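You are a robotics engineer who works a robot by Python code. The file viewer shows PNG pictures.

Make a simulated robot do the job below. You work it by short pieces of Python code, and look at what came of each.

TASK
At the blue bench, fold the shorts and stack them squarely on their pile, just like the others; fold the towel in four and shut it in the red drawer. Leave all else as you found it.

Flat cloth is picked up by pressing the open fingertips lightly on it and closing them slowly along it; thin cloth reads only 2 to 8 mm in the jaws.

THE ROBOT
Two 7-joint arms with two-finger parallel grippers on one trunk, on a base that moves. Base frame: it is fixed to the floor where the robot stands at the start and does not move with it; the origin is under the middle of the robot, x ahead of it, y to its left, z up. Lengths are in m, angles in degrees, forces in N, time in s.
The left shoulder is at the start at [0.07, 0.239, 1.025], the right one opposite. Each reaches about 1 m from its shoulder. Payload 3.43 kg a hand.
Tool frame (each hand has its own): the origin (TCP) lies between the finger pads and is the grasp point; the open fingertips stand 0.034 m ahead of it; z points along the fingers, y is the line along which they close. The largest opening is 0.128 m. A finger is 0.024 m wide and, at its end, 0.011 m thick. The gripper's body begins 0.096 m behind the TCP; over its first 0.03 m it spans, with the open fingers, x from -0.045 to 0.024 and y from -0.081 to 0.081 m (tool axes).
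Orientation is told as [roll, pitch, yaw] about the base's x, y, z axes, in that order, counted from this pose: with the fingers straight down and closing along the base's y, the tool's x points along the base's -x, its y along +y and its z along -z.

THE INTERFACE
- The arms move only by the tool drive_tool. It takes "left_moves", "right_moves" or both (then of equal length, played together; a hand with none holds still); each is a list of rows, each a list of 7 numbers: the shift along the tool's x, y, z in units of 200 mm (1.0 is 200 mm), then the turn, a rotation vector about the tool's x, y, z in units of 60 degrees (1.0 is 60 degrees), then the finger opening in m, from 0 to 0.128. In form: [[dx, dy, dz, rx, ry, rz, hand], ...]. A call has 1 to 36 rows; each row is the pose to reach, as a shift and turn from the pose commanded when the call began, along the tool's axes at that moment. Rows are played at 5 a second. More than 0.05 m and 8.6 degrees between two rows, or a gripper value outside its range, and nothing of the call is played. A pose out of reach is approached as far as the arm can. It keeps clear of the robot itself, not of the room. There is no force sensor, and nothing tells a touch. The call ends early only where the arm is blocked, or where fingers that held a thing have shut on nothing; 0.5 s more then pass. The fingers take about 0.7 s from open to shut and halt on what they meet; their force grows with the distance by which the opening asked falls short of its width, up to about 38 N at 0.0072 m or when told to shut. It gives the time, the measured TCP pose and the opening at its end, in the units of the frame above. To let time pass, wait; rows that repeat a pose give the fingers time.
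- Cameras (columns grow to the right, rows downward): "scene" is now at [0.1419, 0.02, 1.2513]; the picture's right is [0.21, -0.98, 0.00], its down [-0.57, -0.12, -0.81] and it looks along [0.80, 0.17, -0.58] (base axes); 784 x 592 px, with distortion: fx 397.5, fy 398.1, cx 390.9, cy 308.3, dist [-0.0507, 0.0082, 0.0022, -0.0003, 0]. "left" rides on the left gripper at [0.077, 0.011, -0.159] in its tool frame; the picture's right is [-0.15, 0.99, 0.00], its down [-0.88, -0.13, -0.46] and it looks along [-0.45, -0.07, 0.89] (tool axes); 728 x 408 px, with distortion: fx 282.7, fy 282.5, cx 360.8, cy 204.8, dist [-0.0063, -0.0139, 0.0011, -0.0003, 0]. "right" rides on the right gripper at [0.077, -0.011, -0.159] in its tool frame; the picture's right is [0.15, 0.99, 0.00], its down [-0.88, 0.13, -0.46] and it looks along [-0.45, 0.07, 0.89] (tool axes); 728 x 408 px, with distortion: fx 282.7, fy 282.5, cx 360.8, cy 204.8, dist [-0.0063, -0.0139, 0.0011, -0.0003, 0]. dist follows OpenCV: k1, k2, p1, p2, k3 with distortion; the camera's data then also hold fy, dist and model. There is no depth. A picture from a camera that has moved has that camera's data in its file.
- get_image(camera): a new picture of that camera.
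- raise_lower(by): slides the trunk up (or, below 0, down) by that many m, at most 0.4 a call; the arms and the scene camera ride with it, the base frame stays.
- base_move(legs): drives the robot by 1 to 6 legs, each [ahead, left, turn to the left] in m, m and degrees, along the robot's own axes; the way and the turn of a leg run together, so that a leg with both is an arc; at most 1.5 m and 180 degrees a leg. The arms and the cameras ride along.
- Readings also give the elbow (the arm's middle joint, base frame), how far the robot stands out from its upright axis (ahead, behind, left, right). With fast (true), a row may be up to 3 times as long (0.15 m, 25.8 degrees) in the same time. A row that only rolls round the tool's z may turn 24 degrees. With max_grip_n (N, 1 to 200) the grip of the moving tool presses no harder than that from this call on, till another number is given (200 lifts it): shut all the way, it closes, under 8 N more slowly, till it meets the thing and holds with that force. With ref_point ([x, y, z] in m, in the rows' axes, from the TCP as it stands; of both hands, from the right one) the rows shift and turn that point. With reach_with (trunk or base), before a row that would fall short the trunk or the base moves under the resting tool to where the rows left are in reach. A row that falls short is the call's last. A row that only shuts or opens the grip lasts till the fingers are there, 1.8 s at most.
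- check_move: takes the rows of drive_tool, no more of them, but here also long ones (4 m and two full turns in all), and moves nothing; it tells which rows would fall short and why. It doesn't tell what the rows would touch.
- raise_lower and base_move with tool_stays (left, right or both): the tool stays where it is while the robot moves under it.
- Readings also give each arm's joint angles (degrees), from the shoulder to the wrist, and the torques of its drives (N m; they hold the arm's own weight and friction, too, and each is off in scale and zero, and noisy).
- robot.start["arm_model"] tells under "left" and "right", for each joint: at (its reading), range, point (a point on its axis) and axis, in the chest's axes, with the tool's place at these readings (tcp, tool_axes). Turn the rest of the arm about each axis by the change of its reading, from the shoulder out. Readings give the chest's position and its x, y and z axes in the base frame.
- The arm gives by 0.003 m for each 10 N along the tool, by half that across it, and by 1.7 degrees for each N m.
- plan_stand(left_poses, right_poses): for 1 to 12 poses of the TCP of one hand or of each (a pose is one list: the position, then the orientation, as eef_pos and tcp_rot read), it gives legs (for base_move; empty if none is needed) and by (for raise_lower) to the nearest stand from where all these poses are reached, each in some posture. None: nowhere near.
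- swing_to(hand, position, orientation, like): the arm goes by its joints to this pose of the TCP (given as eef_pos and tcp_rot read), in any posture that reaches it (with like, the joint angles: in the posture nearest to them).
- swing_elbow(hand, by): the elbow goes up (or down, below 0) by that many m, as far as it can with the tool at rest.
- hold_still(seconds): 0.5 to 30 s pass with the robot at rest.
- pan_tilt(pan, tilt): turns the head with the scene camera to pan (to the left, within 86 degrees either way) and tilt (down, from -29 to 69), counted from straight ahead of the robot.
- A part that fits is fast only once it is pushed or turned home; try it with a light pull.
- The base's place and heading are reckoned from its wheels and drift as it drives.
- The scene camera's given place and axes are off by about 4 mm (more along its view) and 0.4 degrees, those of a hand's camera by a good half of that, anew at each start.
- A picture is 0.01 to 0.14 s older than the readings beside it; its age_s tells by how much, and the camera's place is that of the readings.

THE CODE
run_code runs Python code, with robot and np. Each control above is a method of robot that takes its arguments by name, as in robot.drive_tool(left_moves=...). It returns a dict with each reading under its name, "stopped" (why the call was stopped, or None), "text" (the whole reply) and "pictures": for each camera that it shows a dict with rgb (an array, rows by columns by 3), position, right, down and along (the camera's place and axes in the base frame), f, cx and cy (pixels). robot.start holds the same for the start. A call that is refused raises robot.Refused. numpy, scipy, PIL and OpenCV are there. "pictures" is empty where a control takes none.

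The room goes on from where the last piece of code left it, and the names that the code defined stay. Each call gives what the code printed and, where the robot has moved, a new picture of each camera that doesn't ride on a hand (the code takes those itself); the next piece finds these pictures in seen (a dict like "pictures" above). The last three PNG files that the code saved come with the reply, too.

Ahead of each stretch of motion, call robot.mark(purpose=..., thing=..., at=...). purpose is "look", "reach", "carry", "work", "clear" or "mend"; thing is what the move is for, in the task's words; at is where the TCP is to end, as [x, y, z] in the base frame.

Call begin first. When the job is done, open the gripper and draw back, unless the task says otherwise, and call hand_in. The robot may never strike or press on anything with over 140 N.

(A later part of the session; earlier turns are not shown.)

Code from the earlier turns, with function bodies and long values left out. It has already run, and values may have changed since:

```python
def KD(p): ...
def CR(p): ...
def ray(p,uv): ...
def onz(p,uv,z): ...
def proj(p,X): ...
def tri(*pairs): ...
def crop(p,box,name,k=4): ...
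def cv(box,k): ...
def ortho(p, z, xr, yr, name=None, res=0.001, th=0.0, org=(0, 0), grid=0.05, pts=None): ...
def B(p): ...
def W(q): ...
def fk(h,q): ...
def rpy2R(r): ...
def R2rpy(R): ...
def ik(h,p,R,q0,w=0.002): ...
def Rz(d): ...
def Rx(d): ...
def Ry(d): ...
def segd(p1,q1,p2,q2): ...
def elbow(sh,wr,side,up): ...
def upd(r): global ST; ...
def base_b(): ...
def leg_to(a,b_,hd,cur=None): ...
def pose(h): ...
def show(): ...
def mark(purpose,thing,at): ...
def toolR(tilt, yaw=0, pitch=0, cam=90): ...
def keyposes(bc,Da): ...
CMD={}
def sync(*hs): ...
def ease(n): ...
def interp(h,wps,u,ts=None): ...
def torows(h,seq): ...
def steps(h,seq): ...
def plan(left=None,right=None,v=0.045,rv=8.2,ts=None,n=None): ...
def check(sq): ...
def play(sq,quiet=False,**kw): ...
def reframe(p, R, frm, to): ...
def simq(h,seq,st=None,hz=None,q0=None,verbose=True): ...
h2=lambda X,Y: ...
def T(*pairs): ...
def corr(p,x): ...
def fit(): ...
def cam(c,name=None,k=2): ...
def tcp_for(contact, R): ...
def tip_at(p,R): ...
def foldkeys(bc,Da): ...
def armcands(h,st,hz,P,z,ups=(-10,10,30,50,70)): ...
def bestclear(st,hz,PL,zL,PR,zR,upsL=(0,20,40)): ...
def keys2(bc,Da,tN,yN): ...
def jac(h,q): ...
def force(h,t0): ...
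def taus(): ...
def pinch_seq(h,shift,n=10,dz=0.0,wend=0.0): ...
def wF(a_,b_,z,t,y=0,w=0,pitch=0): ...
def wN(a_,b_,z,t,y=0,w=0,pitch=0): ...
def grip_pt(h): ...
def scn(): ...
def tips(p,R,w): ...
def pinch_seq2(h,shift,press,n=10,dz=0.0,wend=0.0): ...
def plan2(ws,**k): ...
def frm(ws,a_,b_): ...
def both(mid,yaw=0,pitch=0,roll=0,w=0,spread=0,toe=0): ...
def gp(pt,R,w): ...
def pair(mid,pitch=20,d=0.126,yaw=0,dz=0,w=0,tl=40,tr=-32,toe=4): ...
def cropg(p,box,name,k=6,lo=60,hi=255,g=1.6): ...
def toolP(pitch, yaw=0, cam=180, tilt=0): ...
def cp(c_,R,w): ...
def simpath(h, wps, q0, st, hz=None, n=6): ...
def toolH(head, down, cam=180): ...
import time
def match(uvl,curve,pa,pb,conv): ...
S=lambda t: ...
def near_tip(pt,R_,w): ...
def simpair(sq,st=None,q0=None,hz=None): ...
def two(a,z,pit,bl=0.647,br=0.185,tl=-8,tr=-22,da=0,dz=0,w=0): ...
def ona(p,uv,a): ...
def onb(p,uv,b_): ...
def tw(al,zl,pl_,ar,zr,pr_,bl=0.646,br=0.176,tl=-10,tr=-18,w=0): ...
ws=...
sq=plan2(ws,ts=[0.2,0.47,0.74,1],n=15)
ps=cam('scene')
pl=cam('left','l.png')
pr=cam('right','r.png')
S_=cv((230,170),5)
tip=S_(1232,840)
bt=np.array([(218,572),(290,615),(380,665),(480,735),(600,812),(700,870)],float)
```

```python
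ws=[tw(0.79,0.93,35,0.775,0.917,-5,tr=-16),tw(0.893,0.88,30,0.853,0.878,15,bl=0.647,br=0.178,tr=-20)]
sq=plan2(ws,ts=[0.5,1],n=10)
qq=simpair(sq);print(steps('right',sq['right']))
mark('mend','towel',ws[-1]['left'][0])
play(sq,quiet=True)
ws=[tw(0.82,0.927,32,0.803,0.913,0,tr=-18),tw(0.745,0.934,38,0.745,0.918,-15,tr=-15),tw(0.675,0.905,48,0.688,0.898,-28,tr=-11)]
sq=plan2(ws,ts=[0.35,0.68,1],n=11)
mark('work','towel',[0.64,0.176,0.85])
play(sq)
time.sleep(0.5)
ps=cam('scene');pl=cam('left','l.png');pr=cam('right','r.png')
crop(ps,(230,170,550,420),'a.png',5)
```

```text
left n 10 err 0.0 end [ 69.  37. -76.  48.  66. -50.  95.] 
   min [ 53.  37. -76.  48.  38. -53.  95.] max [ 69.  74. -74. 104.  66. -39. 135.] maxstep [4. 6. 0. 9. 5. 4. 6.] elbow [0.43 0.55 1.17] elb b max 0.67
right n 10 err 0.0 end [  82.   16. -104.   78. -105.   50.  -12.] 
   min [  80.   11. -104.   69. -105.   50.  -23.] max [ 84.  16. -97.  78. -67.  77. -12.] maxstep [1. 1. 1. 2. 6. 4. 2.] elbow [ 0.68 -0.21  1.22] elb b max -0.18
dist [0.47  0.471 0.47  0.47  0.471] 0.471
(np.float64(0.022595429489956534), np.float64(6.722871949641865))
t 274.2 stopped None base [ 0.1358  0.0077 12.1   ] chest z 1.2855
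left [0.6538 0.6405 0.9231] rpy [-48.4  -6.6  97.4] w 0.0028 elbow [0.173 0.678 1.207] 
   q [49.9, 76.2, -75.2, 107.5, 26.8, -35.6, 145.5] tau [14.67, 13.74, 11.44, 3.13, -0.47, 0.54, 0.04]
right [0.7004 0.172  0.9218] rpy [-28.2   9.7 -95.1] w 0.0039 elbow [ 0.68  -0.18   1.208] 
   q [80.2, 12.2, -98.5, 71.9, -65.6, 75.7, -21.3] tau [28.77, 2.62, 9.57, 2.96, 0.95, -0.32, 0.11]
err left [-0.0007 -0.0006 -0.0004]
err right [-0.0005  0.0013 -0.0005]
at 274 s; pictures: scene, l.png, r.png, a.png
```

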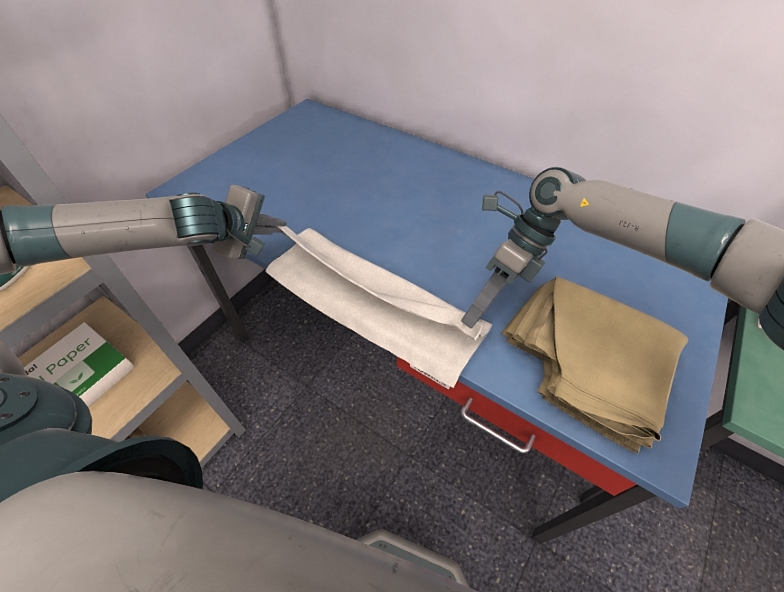

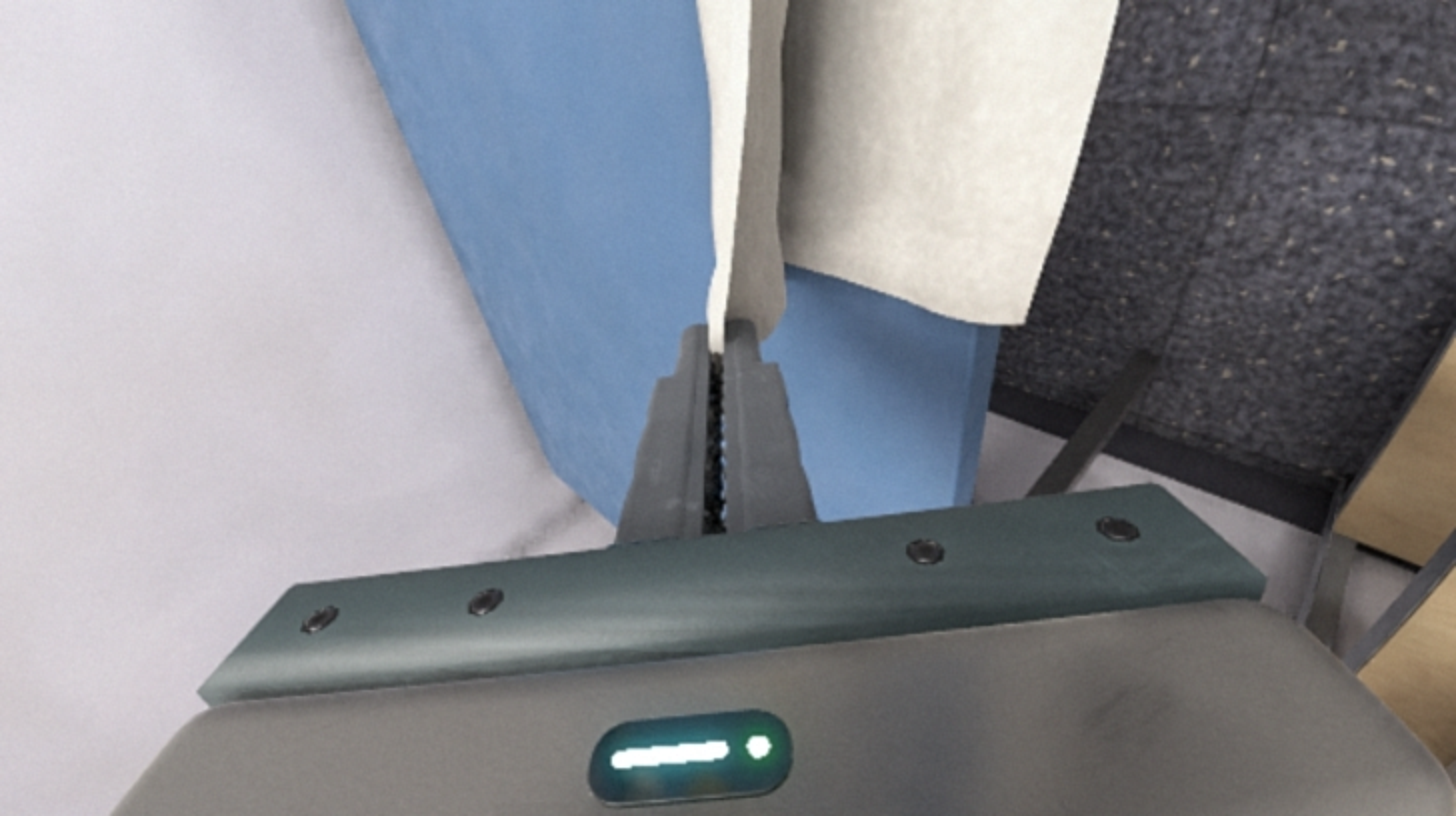

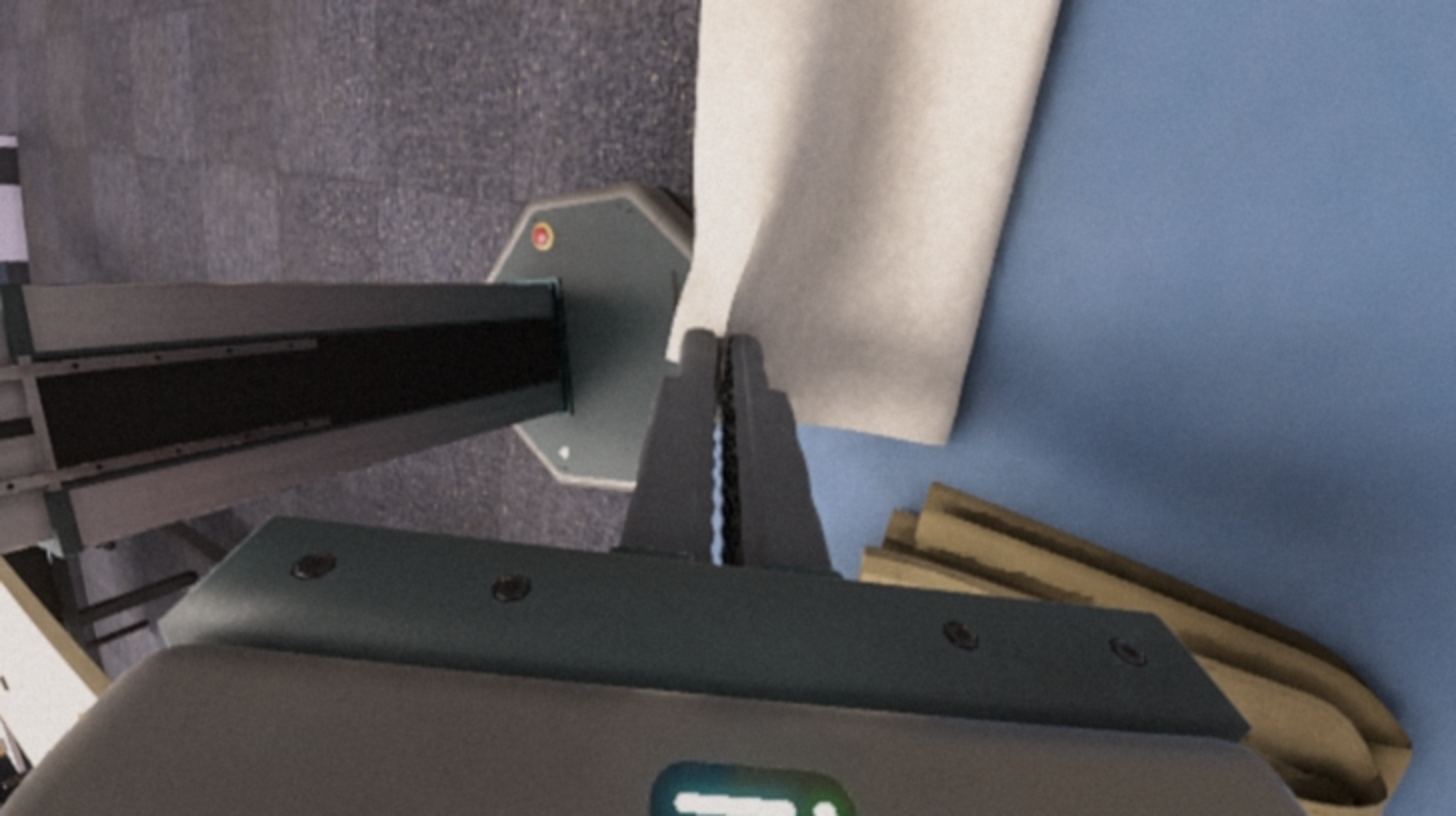

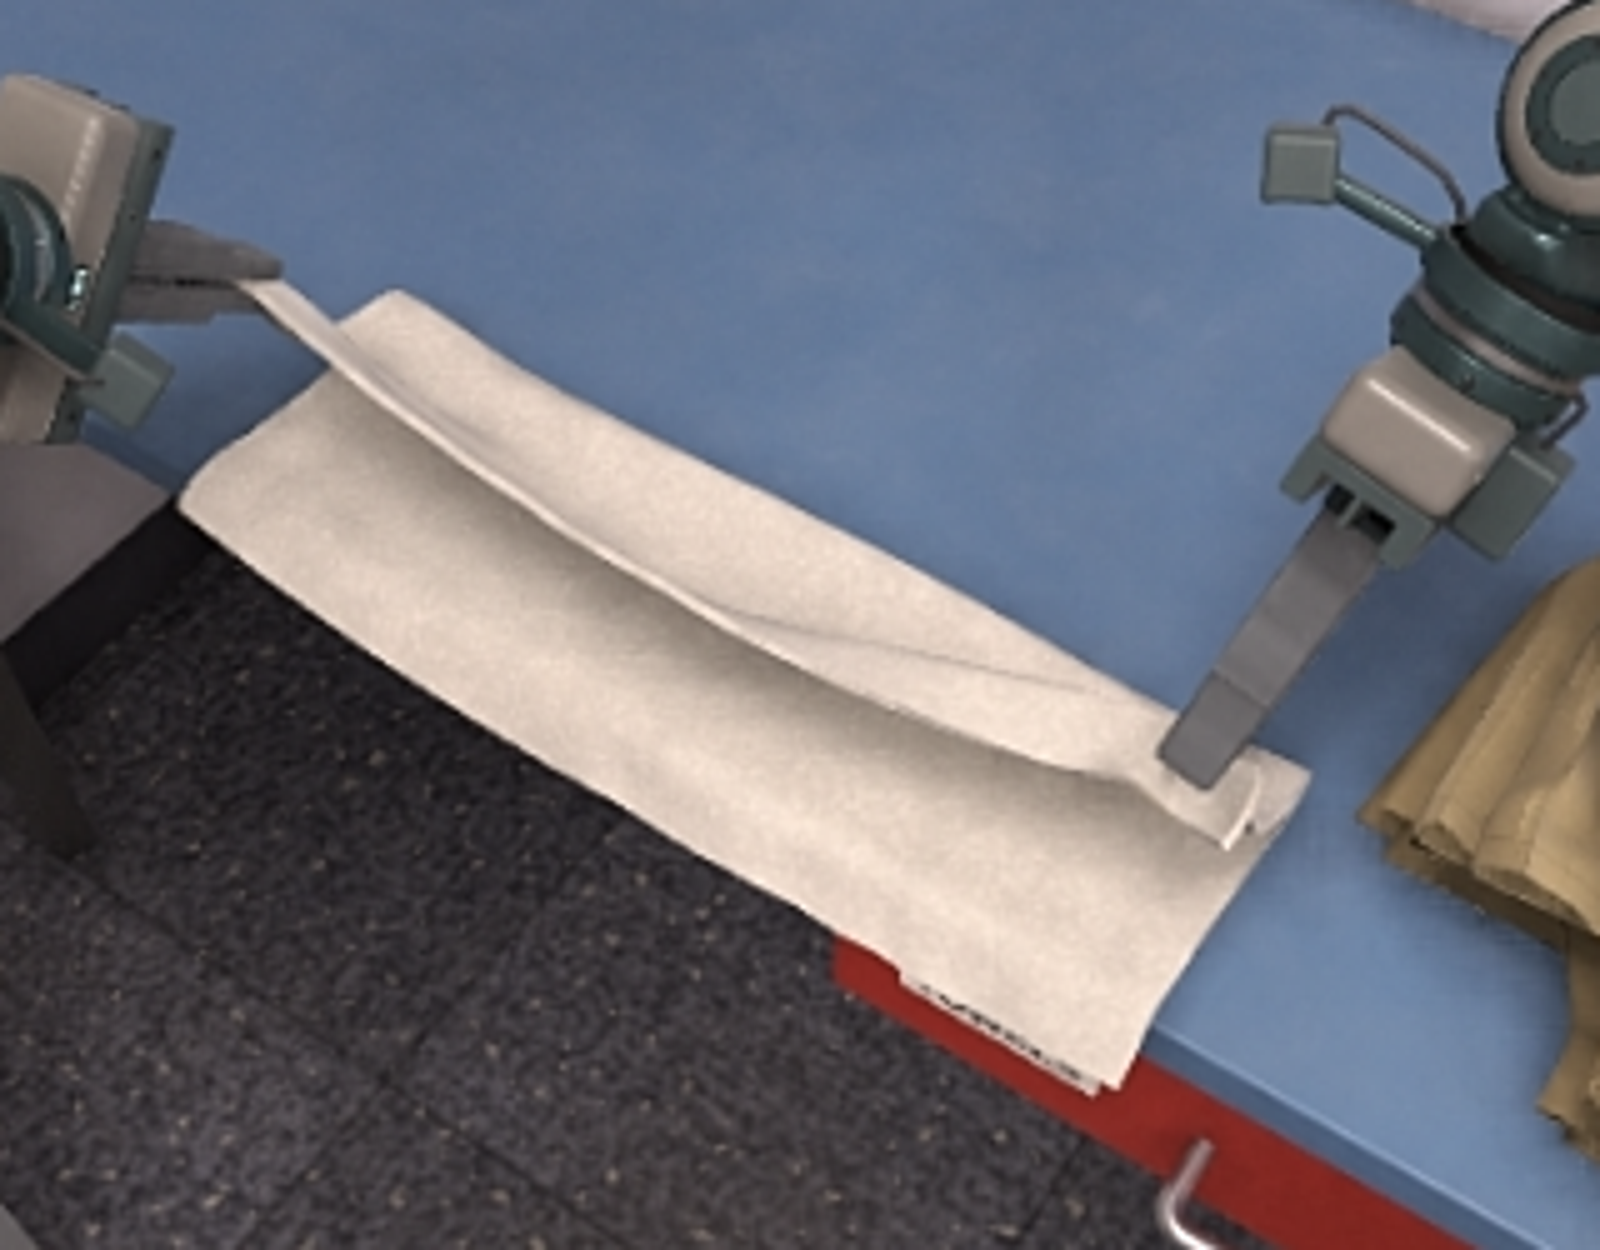

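```python
print('L corner',T((ps,S_(178,508)),(pl,h2(1025,324))))
print('R edge',B(onz(ps,S_(1152,1020),0.803)).round(3),'R corner',[onb(ps,S_(1118,1088),b_).round(3) for b_ in (0.146,0.148,0.150)])
print('fold R',T((ps,S_(1310,775)),(pr,h2(946,443))))
print('fold L',B(onz(ps,S_(395,290),0.815)).round(3),'fold M',B(onz(ps,S_(850,535),0.815)).round(3))
print('L edge',[B(onz(pl,h2(*uv),0.804)).round(3) for uv in [(788,263),(880,291),(975,323)]])
bt=np.array([(178,508),(270,582),(380,655),(500,735),(620,805),(700,855),(835,935)],float)
for uv in [(1060,215),(1090,110),(1116,5)]:print(match(h2(*uv),bt,pl,ps,S_))
for uv in [(620,805),(835,935)]:print([B(onz(ps,S_(*uv),z)).round(3) for z in (0.795,0.785,0.775)])
print('left top corner',T((ps,S_(237,283)),(pl,h2(716,350))),grip_pt('left'))
```

```text
L corner (array([0.6162, 0.6668, 0.791 ]), [0.0006, 0.0006])
R edge [0.633 0.151 0.803] R corner [array([0.593, 0.146, 0.816]), array([0.601, 0.148, 0.8  ]), array([0.609, 0.15 , 0.785])]
fold R (array([0.766 , 0.1487, 0.8133]), [0.0007, 0.0007])
fold L [0.774 0.663 0.815] fold M [0.766 0.381 0.815]
L edge [array([0.734, 0.66 , 0.804]), array([0.678, 0.662, 0.804]), array([0.631, 0.665, 0.804])]
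(array([0.6125, 0.6221, 0.7868]), [0.0001, 0.0001])
(array([0.6105, 0.5871, 0.7842]), [0.0, 0.0])
(array([0.6094, 0.5575, 0.7832]), [0.0001, 0.0001])
[array([0.599, 0.386, 0.795]), array([0.604, 0.391, 0.785]), array([0.609, 0.395, 0.775])]
[array([0.598, 0.276, 0.795]), array([0.603, 0.279, 0.785]), array([0.608, 0.282, 0.775])]
left top corner (array([0.6554, 0.6247, 0.9233]), [0.0006, 0.0006]) [0.6743 0.6453 0.9046]
at 274 s; pictures: none, as the robot has not moved
```

```python
def toolF(down,head=0,roll=0):
    # fingers forward (heading 'head'), 'down' deg below level, closing axis upright; roll 0: camera to the right
    R=Rz(head)@toolR(0,0,90-down,cam=90)
    return R@Rz(roll)
print(toolF(8)[:,0],toolF(8)[:,2],toolF(8,0,90)[:,0])
for tl_ in (-10,0,8):
  ws=[tw(0.646,0.865,55,0.664,0.862,-28,tr=-11,tl=tl_),tw(0.630,0.824,62,0.651,0.823,-25,tr=-11,tl=tl_)]
  sq=plan2(ws,n=7);print(tl_)
  o=simq('left',sq['left'])
  q=simpath('left',[sq['left'][-1],gp([0.585,0.64,0.80],toolF(12),0),gp([0.72,0.64,0.825],toolF(8),0),gp([0.72,0.58,0.97],toolF(8,0,45),0),gp([0.72,0.41,1.03],toolF(8,0,90),0),gp([0.72,0.24,0.97],toolF(8,0,135),0),gp([0.72,0.175,0.84],toolF(8,0,179),0)],o[-1][0],base_b(),n=8)
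```

```text
[-0. -1. -0.] [ 0.9903  0.     -0.1392] [-0.1392  0.     -0.9903]
-10
2 [ 38.  76. -70. 105.   7. -29. 162.] 0.0 [0.15 0.67 1.19]
5 [  4.  68. -36. 101. -15. -23. 170.] 0.0 [0.11 0.64 1.11]
6 [  1.  66. -33. 100. -17. -22. 170.] 0.0 [0.1  0.64 1.1 ]
  left 1 [0.56 0.64 0.81] [-17.  43.   3.  87. -30.  17. 160.] maxerr 0.0 elbow [0.03 0.53 0.98] max b 0.63
  left 2 [0.69 0.64 0.83] [  5.  40.  -9.  74. -33.  16. 162.] maxerr 0.0 elbow [0.15 0.53 0.96] max b 0.53
  left 3 [0.69 0.58 0.97] [  9.  63. -30. 104. -40. -14. 146.] maxerr 0.0 elbow [0.13 0.63 1.08] max b 0.63
  left 4 [0.69 0.41 1.03] [ 33.  61. -61. 127. -25. -47.  87.] maxerr 0.0 elbow [0.21 0.64 1.1 ] max b 0.65
  left 5 [0.69 0.24 0.97] [ 39.  40. -81. 125. -36. -70.  40.] maxerr 0.0 elbow [0.32 0.55 1.02] max b 0.63
  left 6 [0.69 0.18 0.84] [ 39.  29. -96. 106. -48. -73.  13.] maxerr 0.0 elbow [0.35 0.48 0.98] max b 0.54
0
2 [ 42.  78. -73. 101.  20. -18. 151.] 0.0 [0.15 0.68 1.2 ]
5 [  4.  70. -36.  95.  -3.  -6. 161.] 0.0 [0.11 0.65 1.12]
6 [  1.  68. -32.  94.  -5.  -5. 160.] 0.0 [0.1  0.64 1.11]
  left 1 [0.56 0.64 0.81] [-17.  46.  -1.  87. -14.  15. 147.] maxerr 0.0 elbow [0.03 0.54 0.99] max b 0.63
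  left 2 [0.69 0.64 0.83] [  6.  43. -14.  74. -16.  14. 149.] maxerr 0.0 elbow [0.15 0.55 0.97] max b 0.55
  left 3 [0.69 0.58 0.97] [  7.  60. -25. 104. -29. -12. 132.] maxerr 0.0 elbow [0.13 0.62 1.07] max b 0.62
  left 4 [0.69 0.41 1.03] [ 28.  60. -54. 127. -23. -46.  83.] maxerr 0.0 elbow [0.2  0.63 1.09] max b 0.64
  left 5 [0.69 0.24 0.97] [ 35.  39. -75. 125. -36. -67.  37.] maxerr 0.0 elbow [0.3  0.54 1.01] max b 0.62
  left 6 [0.69 0.18 0.84] [ 36.  29. -92. 106. -49. -70.  10.] maxerr 0.0 elbow [0.34 0.48 0.97] max b 0.53
8
2 [ 51.  78. -81.  99.  36. -13. 136.] 0.0 [0.16 0.68 1.22]
5 [ 34.  76. -75.  89.  52.  10. 116.] 0.0 [0.15 0.67 1.18]
6 [ 31.  75. -72.  88.  54.  13. 112.] 0.0 [0.15 0.67 1.17]
  left 1 [0.56 0.64 0.81] [  7.  69. -58.  87.  78.  36.  80.] maxerr 0.0 elbow [0.11 0.65 1.11] max b 0.66
  left 2 [0.69 0.64 0.83] [ 24.  58. -59.  74.  71.  27.  86.] maxerr 0.0 elbow [0.19 0.62 1.07] max b 0.64
  left 3 [0.69 0.58 0.97] [ 28.  70. -58. 104. 123.  24.  -7.] maxerr 0.0 elbow [0.16 0.66 1.15] max b 0.66
  left 4 [0.69 0.41 1.03] [ 48.  64. -79. 127. 151.  51. -83.] maxerr 0.0 elbow [0.24 0.65 1.15] max b 0.66
  left 5 [0.69 0.24 0.97] [  51.   40.  -95.  126.  145.   76. -130.] maxerr 0.0 elbow [0.36 0.56 1.07] max b 0.64
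  left 6 [0.69 0.18 0.84] [  49.   26. -110.  106.  136.   82. -159.] maxerr 0.0 elbow [0.41 0.48 1.02] max b 0.55
at 274 s; pictures: none, as the robot has not moved
```

```python
ws=[tw(0.646,0.865,52,0.664,0.862,-28,tr=-11,tl=-7),tw(0.630,0.824,56,0.651,0.823,-25,tr=-11,tl=-5)]
sq=plan2(ws,n=8);qq=simpair(sq)
mark('work','towel',ws[-1]['right'][0])
play(sq)
ps=cam('scene');pl=cam('left','l.png');pr=cam('right','r.png')
crop(ps,(230,170,550,420),'a.png',5)
```

```text
left n 8 err 0.0 end [ 18.  73. -54.  99.  -7. -17. 170.] 
   min [ 18.  73. -75.  99.  -7. -34. 145.] max [ 49.  77. -54. 105.  27. -17. 170.] maxstep [7. 1. 7. 2. 8. 3. 6.] elbow [0.13 0.66 1.15] elb b max 0.68
right n 8 err 0.0 end [  75.   11. -102.   74.  -72.   68.  -20.] 
   min [  75.   11. -102.   68.  -72.   68.  -23.] max [ 79.  11. -98.  74. -65.  77. -20.] maxstep [1. 0. 1. 1. 2. 2. 1.] elbow [ 0.66 -0.18  1.17] elb b max -0.17
dist [0.47 0.47 0.47 0.47] 0.47
t 276.7 stopped None base [ 0.1358  0.0077 12.1   ] chest z 1.2849
left [0.6066 0.6437 0.8402] rpy [-56.1  -2.7  94. ] w 0.0028 elbow [0.125 0.664 1.153] 
   q [14.9, 74.1, -50.7, 101.0, -7.0, -17.8, 169.4] tau [10.85, 21.72, 9.78, 3.53, -0.38, 0.24, -0.08]
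right [0.6625 0.1714 0.8475] rpy [-25.7  10.  -94.6] w 0.0039 elbow [ 0.671 -0.184  1.169] 
   q [75.1, 12.5, -102.1, 76.8, -72.5, 67.3, -17.9] tau [26.29, 1.6, 9.92, 2.93, 0.79, -0.37, 0.07]
err left [-0.0002  0.0002  0.0006]
err right [-0.0001  0.0007 -0.0004]
at 277 s; pictures: scene, l.png, r.png, a.png
```

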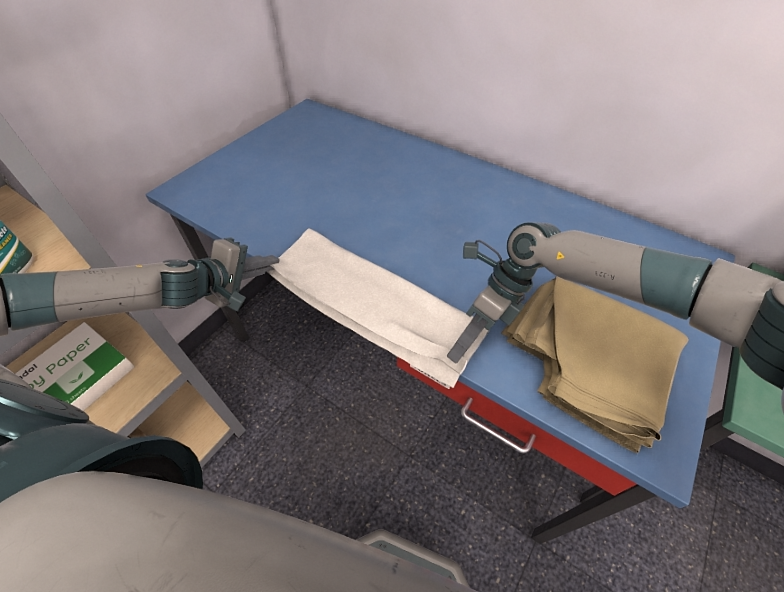

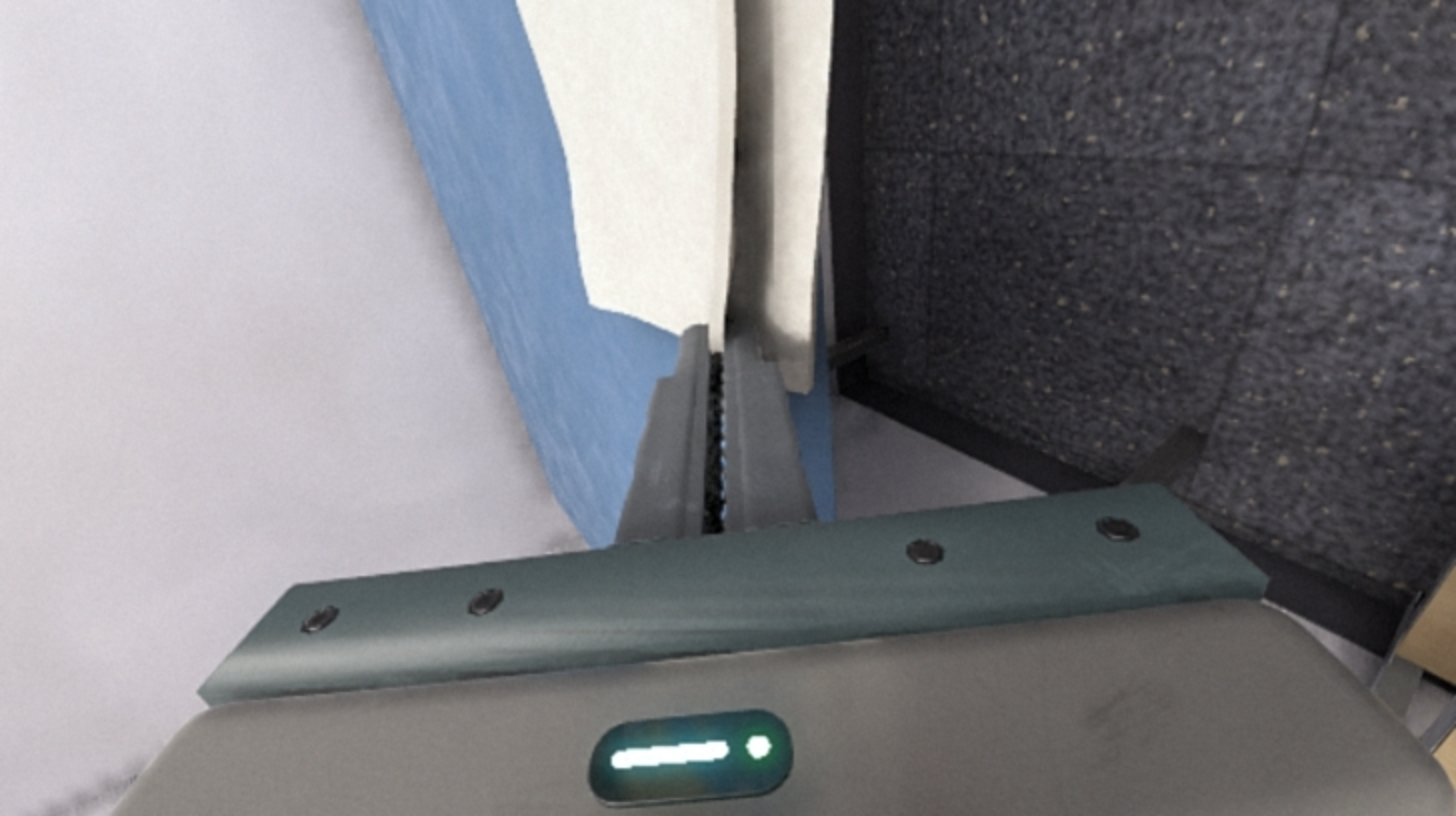

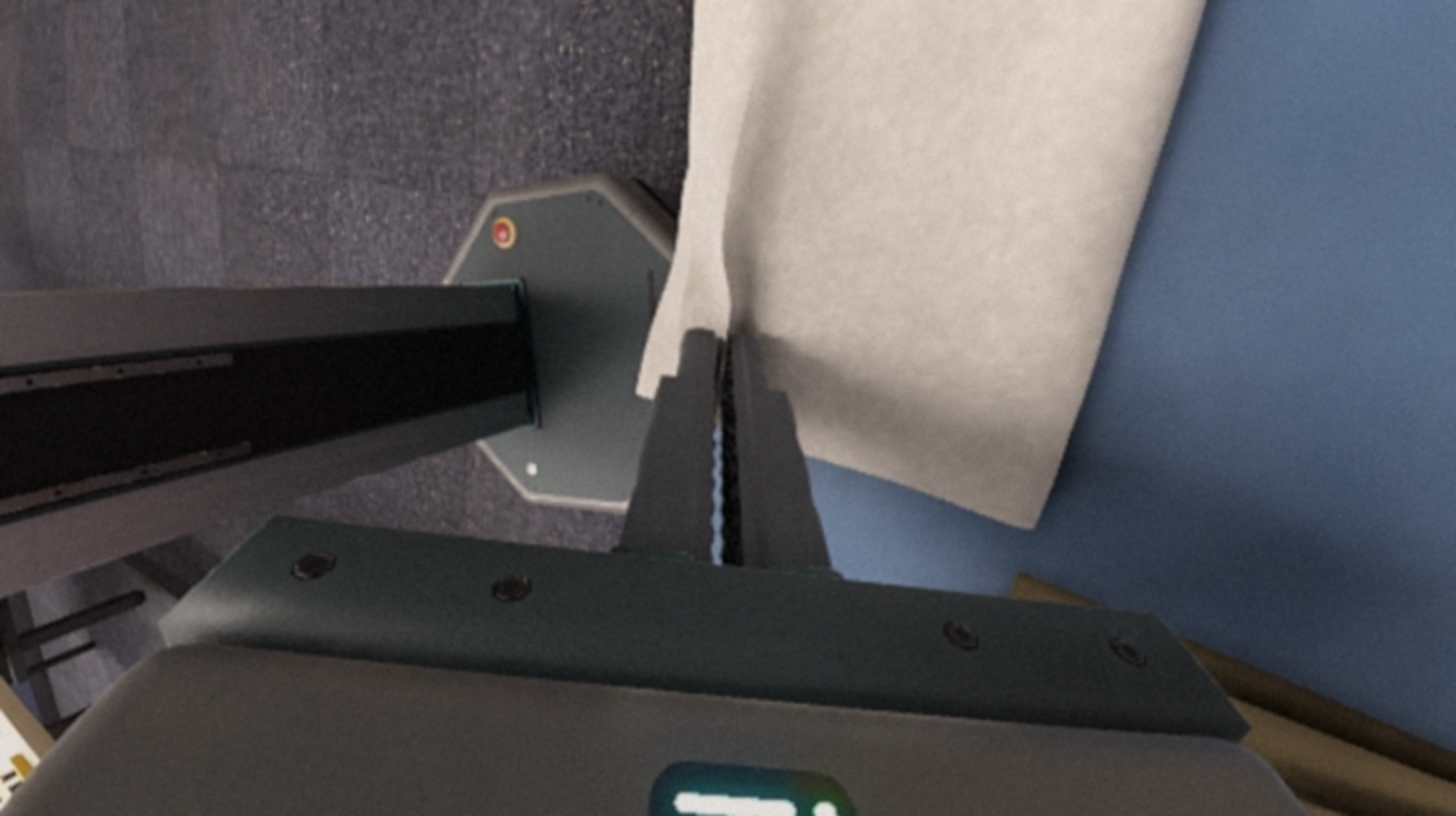

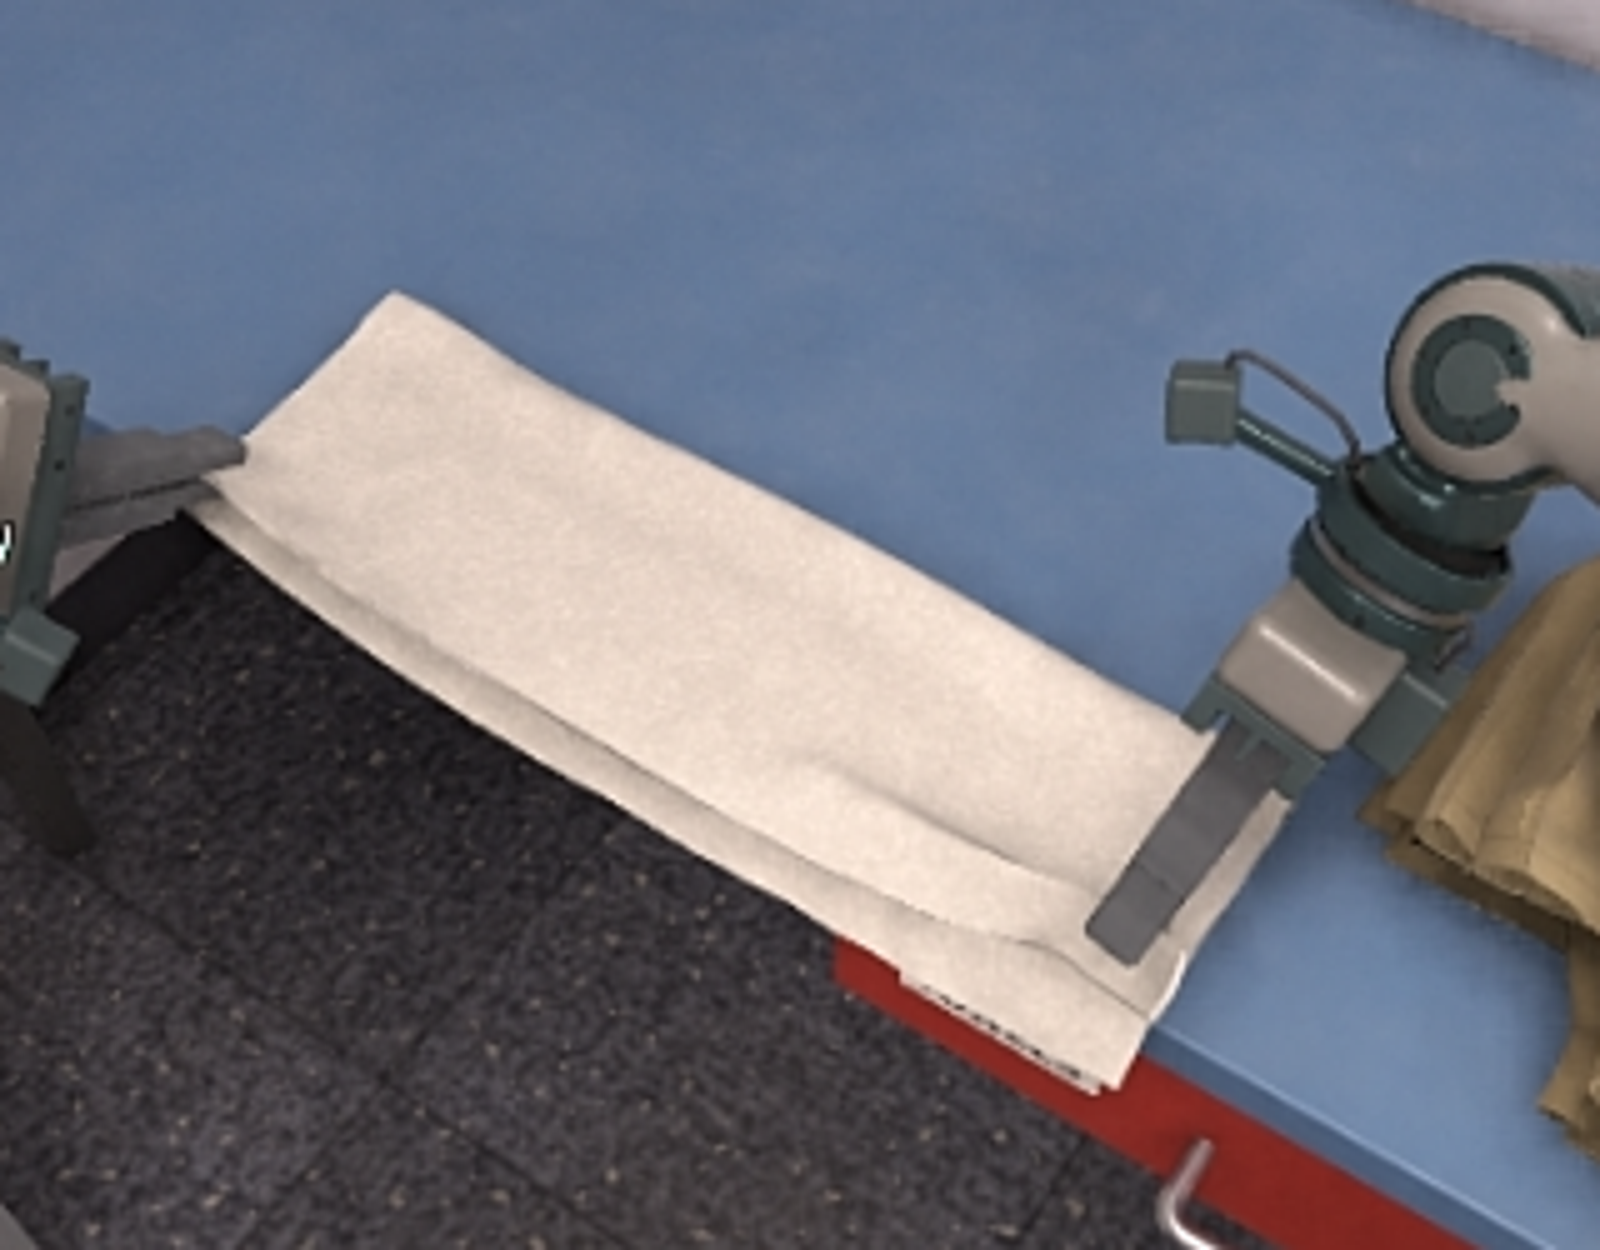

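```python
for uv in [(218,488),(330,590),(460,665),(600,742),(800,862),(960,932),(1148,1018)]:print(uv,[B(onz(ps,S_(*uv),z)).round(3) for z in (0.812,0.825)])
top=np.array([(205,476),(240,518),(330,590),(460,665),(600,742),(800,862)],float)
for uv in [(721,340),(729,230),(730,100),(728,5)]:print(match(h2(*uv),top,pl,ps,S_))
print('fold',B(onz(ps,S_(395,292),0.815)).round(3),B(onz(ps,S_(850,535),0.815)).round(3),B(onz(pr,h2(1035,528),0.812)).round(3))
```

```text
(218, 488) [array([0.625, 0.641, 0.812]), array([0.618, 0.63 , 0.825])]
(330, 590) [array([0.608, 0.555, 0.812]), array([0.602, 0.546, 0.825])]
(460, 665) [array([0.609, 0.48 , 0.812]), array([0.602, 0.472, 0.825])]
(600, 742) [array([0.611, 0.404, 0.812]), array([0.604, 0.398, 0.825])]
(800, 862) [array([0.61 , 0.301, 0.812]), array([0.603, 0.296, 0.825])]
(960, 932) [array([0.619, 0.231, 0.812]), array([0.612, 0.227, 0.825])]
(1148, 1018) [array([0.627, 0.151, 0.812]), array([0.62 , 0.149, 0.825])]
(array([0.6136, 0.6289, 0.8344]), [0.0002, 0.0002])
(array([0.6058, 0.5941, 0.8307]), [0.0001, 0.0001])
(array([0.6026, 0.563 , 0.8276]), [0.0004, 0.0004])
(array([0.6027, 0.5432, 0.8239]), [0.0005, 0.0005])
fold [0.772 0.661 0.815] [0.766 0.38  0.815] [0.764 0.146 0.812]
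at 277 s; pictures: none, as the robot has not moved
```

```python
def padtip(pt,R_,w):
    # pose with the tip edge of the lower finger's pad at pt
    y=R_[:,1]*np.sign(R_[2,1]);return (np.array(pt,float)+y*w/2-0.034*R_[:,2],R_,w)
pL,RL,_=CMD['left'];pR,RR,_=CMD['right']
yL=RL[:,1]*np.sign(RL[2,1]);yR=RR[:,1]*np.sign(RR[2,1])
wl=[(pL+0.010*yL,RL,0.024),(pL+0.012*yL+[-0.042,0,0.004],toolF(28),0.04),padtip([0.578,0.639,0.778],toolF(12),0.06)]
wr=[(pR+0.012*yR,RR,0.03),(pR+0.014*yR+[0,0,0.035],RR,0.04),gp([0.60,0.12,0.93],toolR(-12,0,-5,cam=-90),0.04)]
sq=plan(left=wl,right=wr,ts=[0.28,0.6,1],n=13);qq=simpair(sq);check(sq)
mark('clear','towel',wl[-1][0])
play(sq)
ps=cam('scene');pl=cam('left','l.png');pr=cam('right','r.png')
crop(ps,(230,170,550,420),'a.png',5)
```

```text
left n 13 err 0.0 end [-19.  45.   2.  89. -23.  15. 155.] 
   min [-20.  45. -54.  89. -23. -18. 155.] max [ 19.  74.   2. 100.  -3.  15. 170.] maxstep [11.  7. 12.  3.  4.  5.  4.] elbow [0.02 0.54 0.99] elb b max 0.66
right n 13 err 0.0 end [  89.   22. -106.  114.  -95.   63.   15.] 
   min [  75.   11. -106.   74.  -95.   62.  -19.] max [  89.   22. -101.  114.  -72.   69.   15.] maxstep [3. 3. 1. 9. 6. 3. 8.] elbow [ 0.68 -0.26  1.27] elb b max -0.18
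dist [0.47  0.47  0.47  0.47  0.481 0.514 0.533] 0.533
13 rows: every row is in reach
t 279.9 stopped None base [ 0.1358  0.0077 12.1   ] chest z 1.2861
left [0.5508 0.639  0.8146] rpy [-78.   -0.1  90. ] w 0.0589 elbow [0.02  0.544 0.998] 
   q [-20.1, 46.4, 1.0, 90.1, -14.3, 14.6, 147.1] tau [4.55, 18.6, 8.38, 6.77, 0.3, 0.65, -0.01]
right [0.6021 0.1147 0.9564] rpy [ -5.2  12.1 -91. ] w 0.0384 elbow [ 0.687 -0.255  1.284] 
   q [91.0, 22.3, -107.7, 116.6, -96.0, 61.0, 17.5] tau [24.0, 3.46, 10.18, 2.62, 0.36, -0.56, 0.06]
err left [-0.0002  0.      0.0002]
err right [-0.0002  0.0006 -0.0009]
at 280 s; pictures: scene, l.png, r.png, a.png
```

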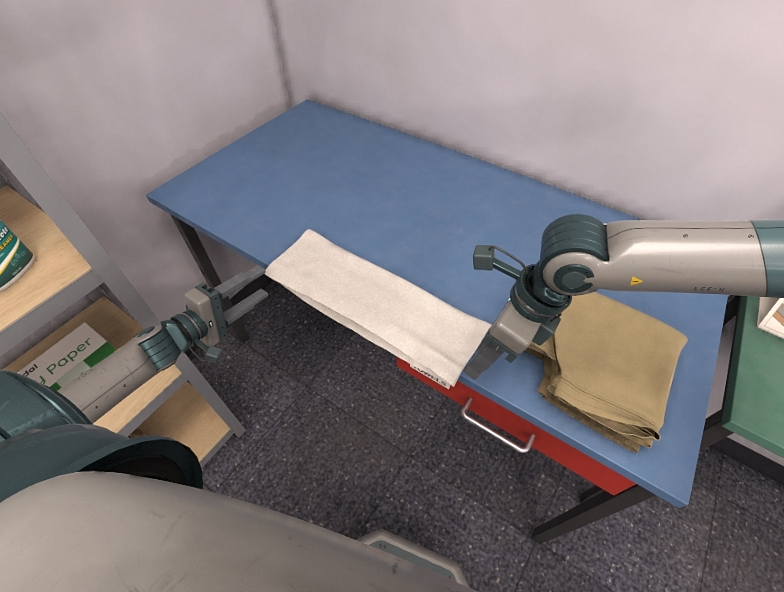

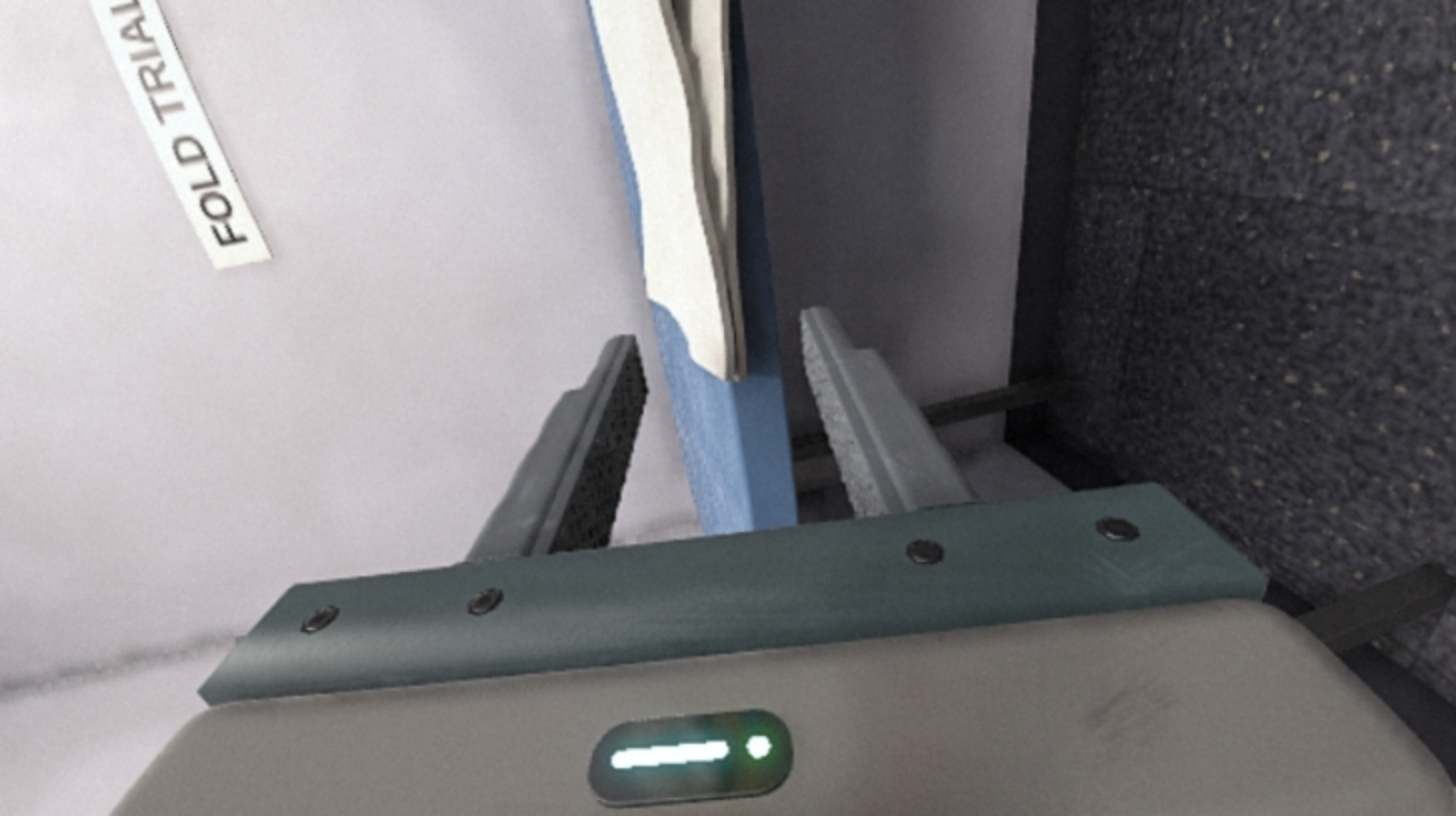

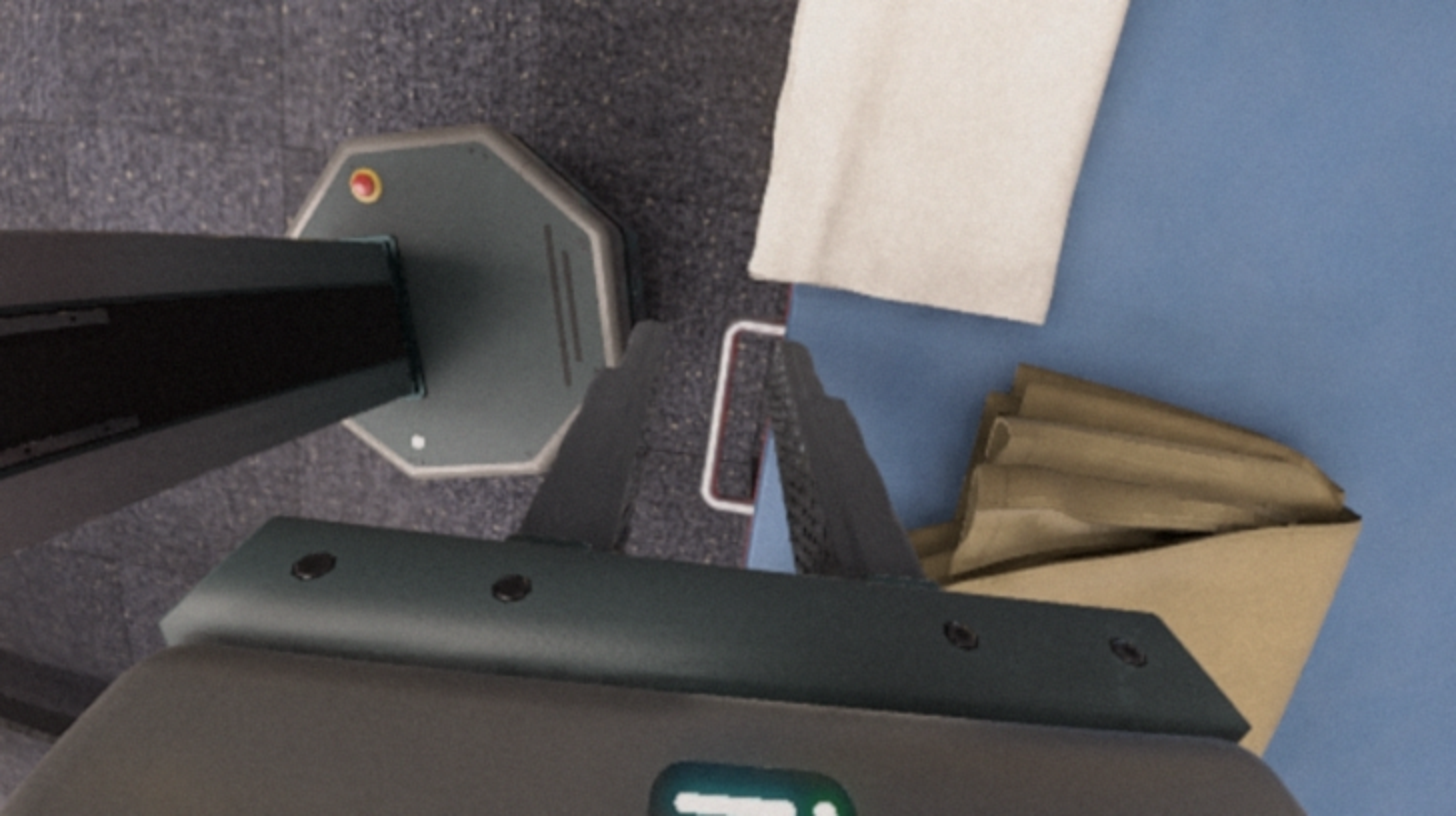

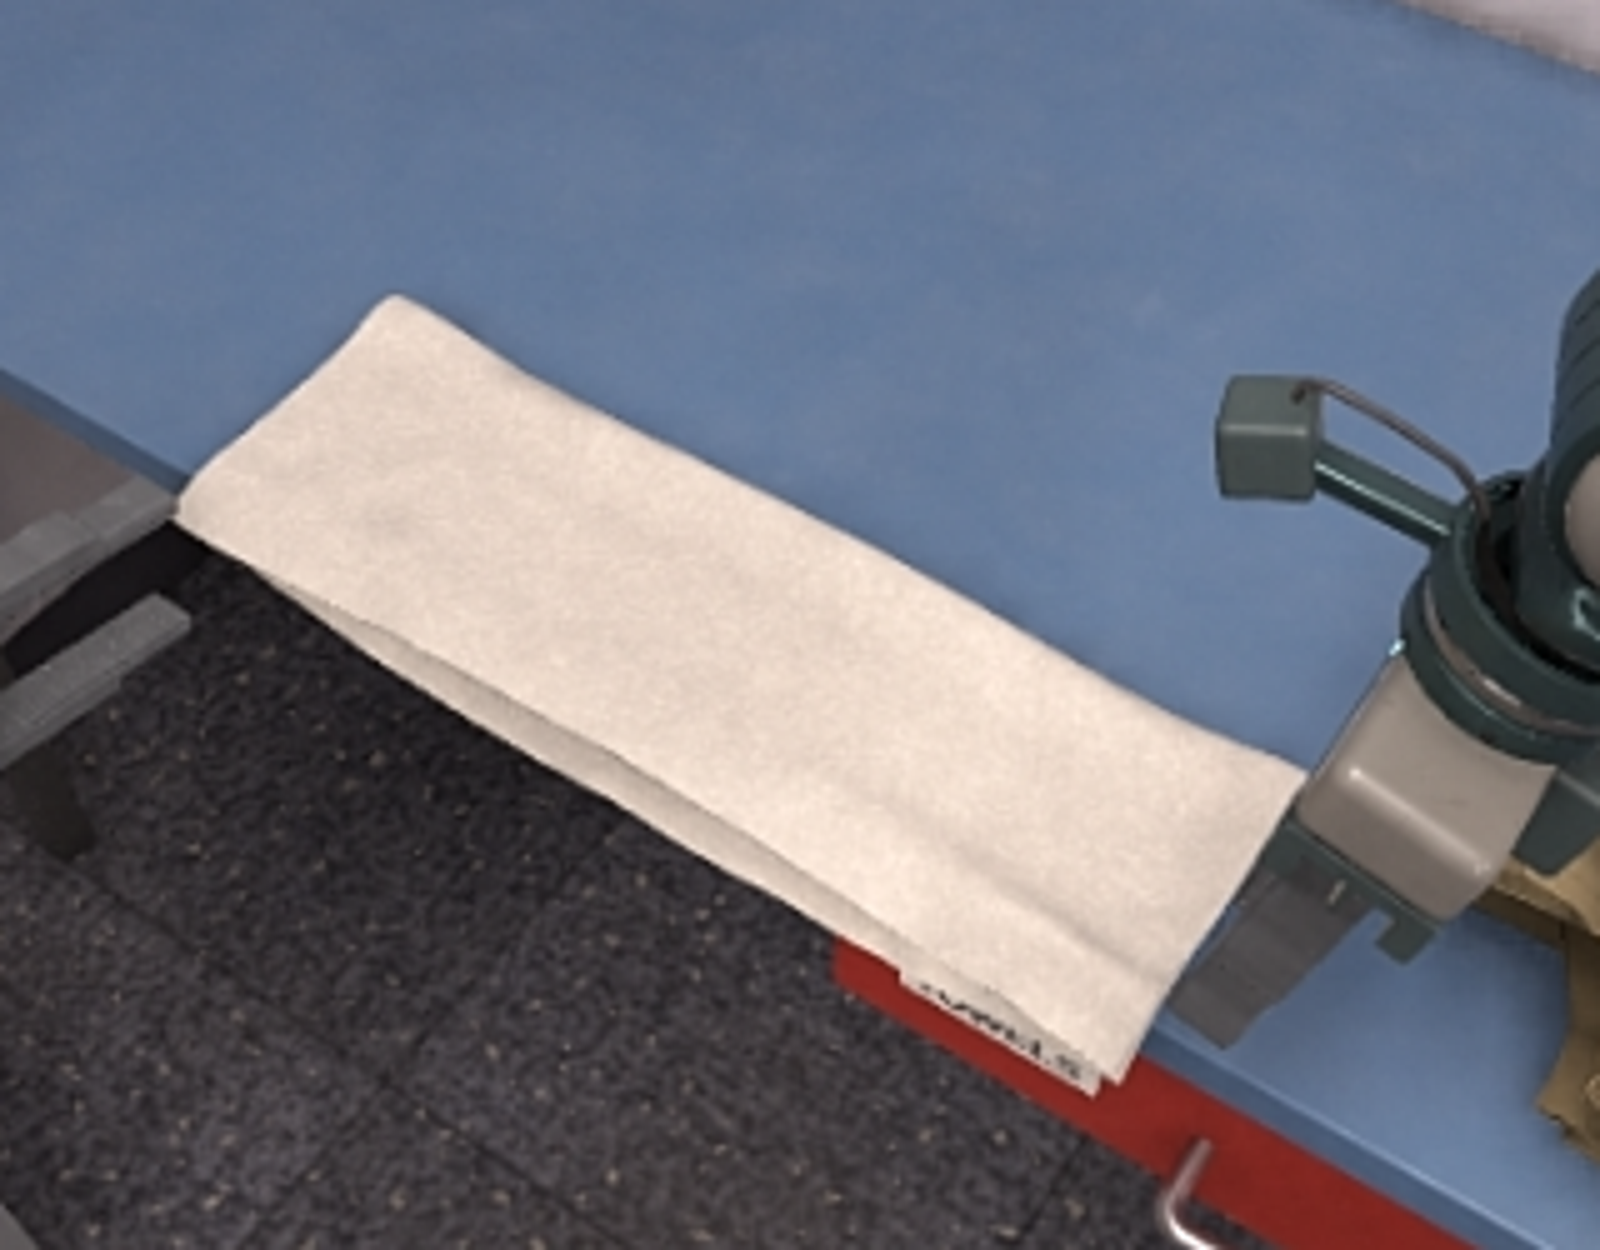

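```python
p,R_=pose('left')[:2]
o=R_.T@(B(pl['position'])-p)
for uv in [(801,312),(826,309),(850,349),(873,350),(900,385),(925,418),(950,462),(975,500),(845,420),(880,505)]:
    d=R_.T@(B(np.array(pl['position'])+ray(pl,h2(*uv)))-B(pl['position']))
    X=o+d*(0.012-o[0])/d[0];print(uv,'thick',round(abs(X[1])-0.0295,4),'from tip',round(0.034-X[2],3))
print('corner',T((ps,S_(178,515)),(pl,h2(733,378))))
print('table top edge',[ona(pl,h2(*uv),0.632).round(3) for uv in [(735,385),(751,528),(778,380),(797,520)]])
print('hem',[ona(pl,h2(*uv),0.613).round(3) for uv in [(745,370),(739,290),(735,200),(722,290)]])
print('right end',[B(onz(pr,h2(*uv),z)).round(3) for uv,z in [((750,272),0.797),((830,285),0.808),((1043,323),0.81)]])
print('left end',[B(onz(ps,S_(*uv),0.81)).round(3) for uv in [(395,295),(320,372),(230,445)]])
hb=np.array([(463,416),(470,421),(490,432),(520,449),(527,451)],float)
print('handle',[match(h2(*uv),hb,pr,ps,lambda x,y:(x,y)) for uv in [(728,345),(718,420),(708,485)]])
```

```text
Traceback (most recent call last):
  File "code134", line 4, in <module>
    d=R_.T@(B(np.array(pl['position'])+ray(pl,h2(*uv)))-B(pl['position']))
      ~~~~^^~~~~~~~~~~~~~~~~~~~~~~~~~~~~~~~~~~~~~~~~~~~~~~~~~~~~~~~~~~~~~~
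ValueError: matmul: Input operand 1 has a mismatch in its core dimension 0, with gufunc signature (n?,k),(k,m?)->(n?,m?) (size 2 is different from 3)
at 280 s; pictures: none, as the robot has not moved
```

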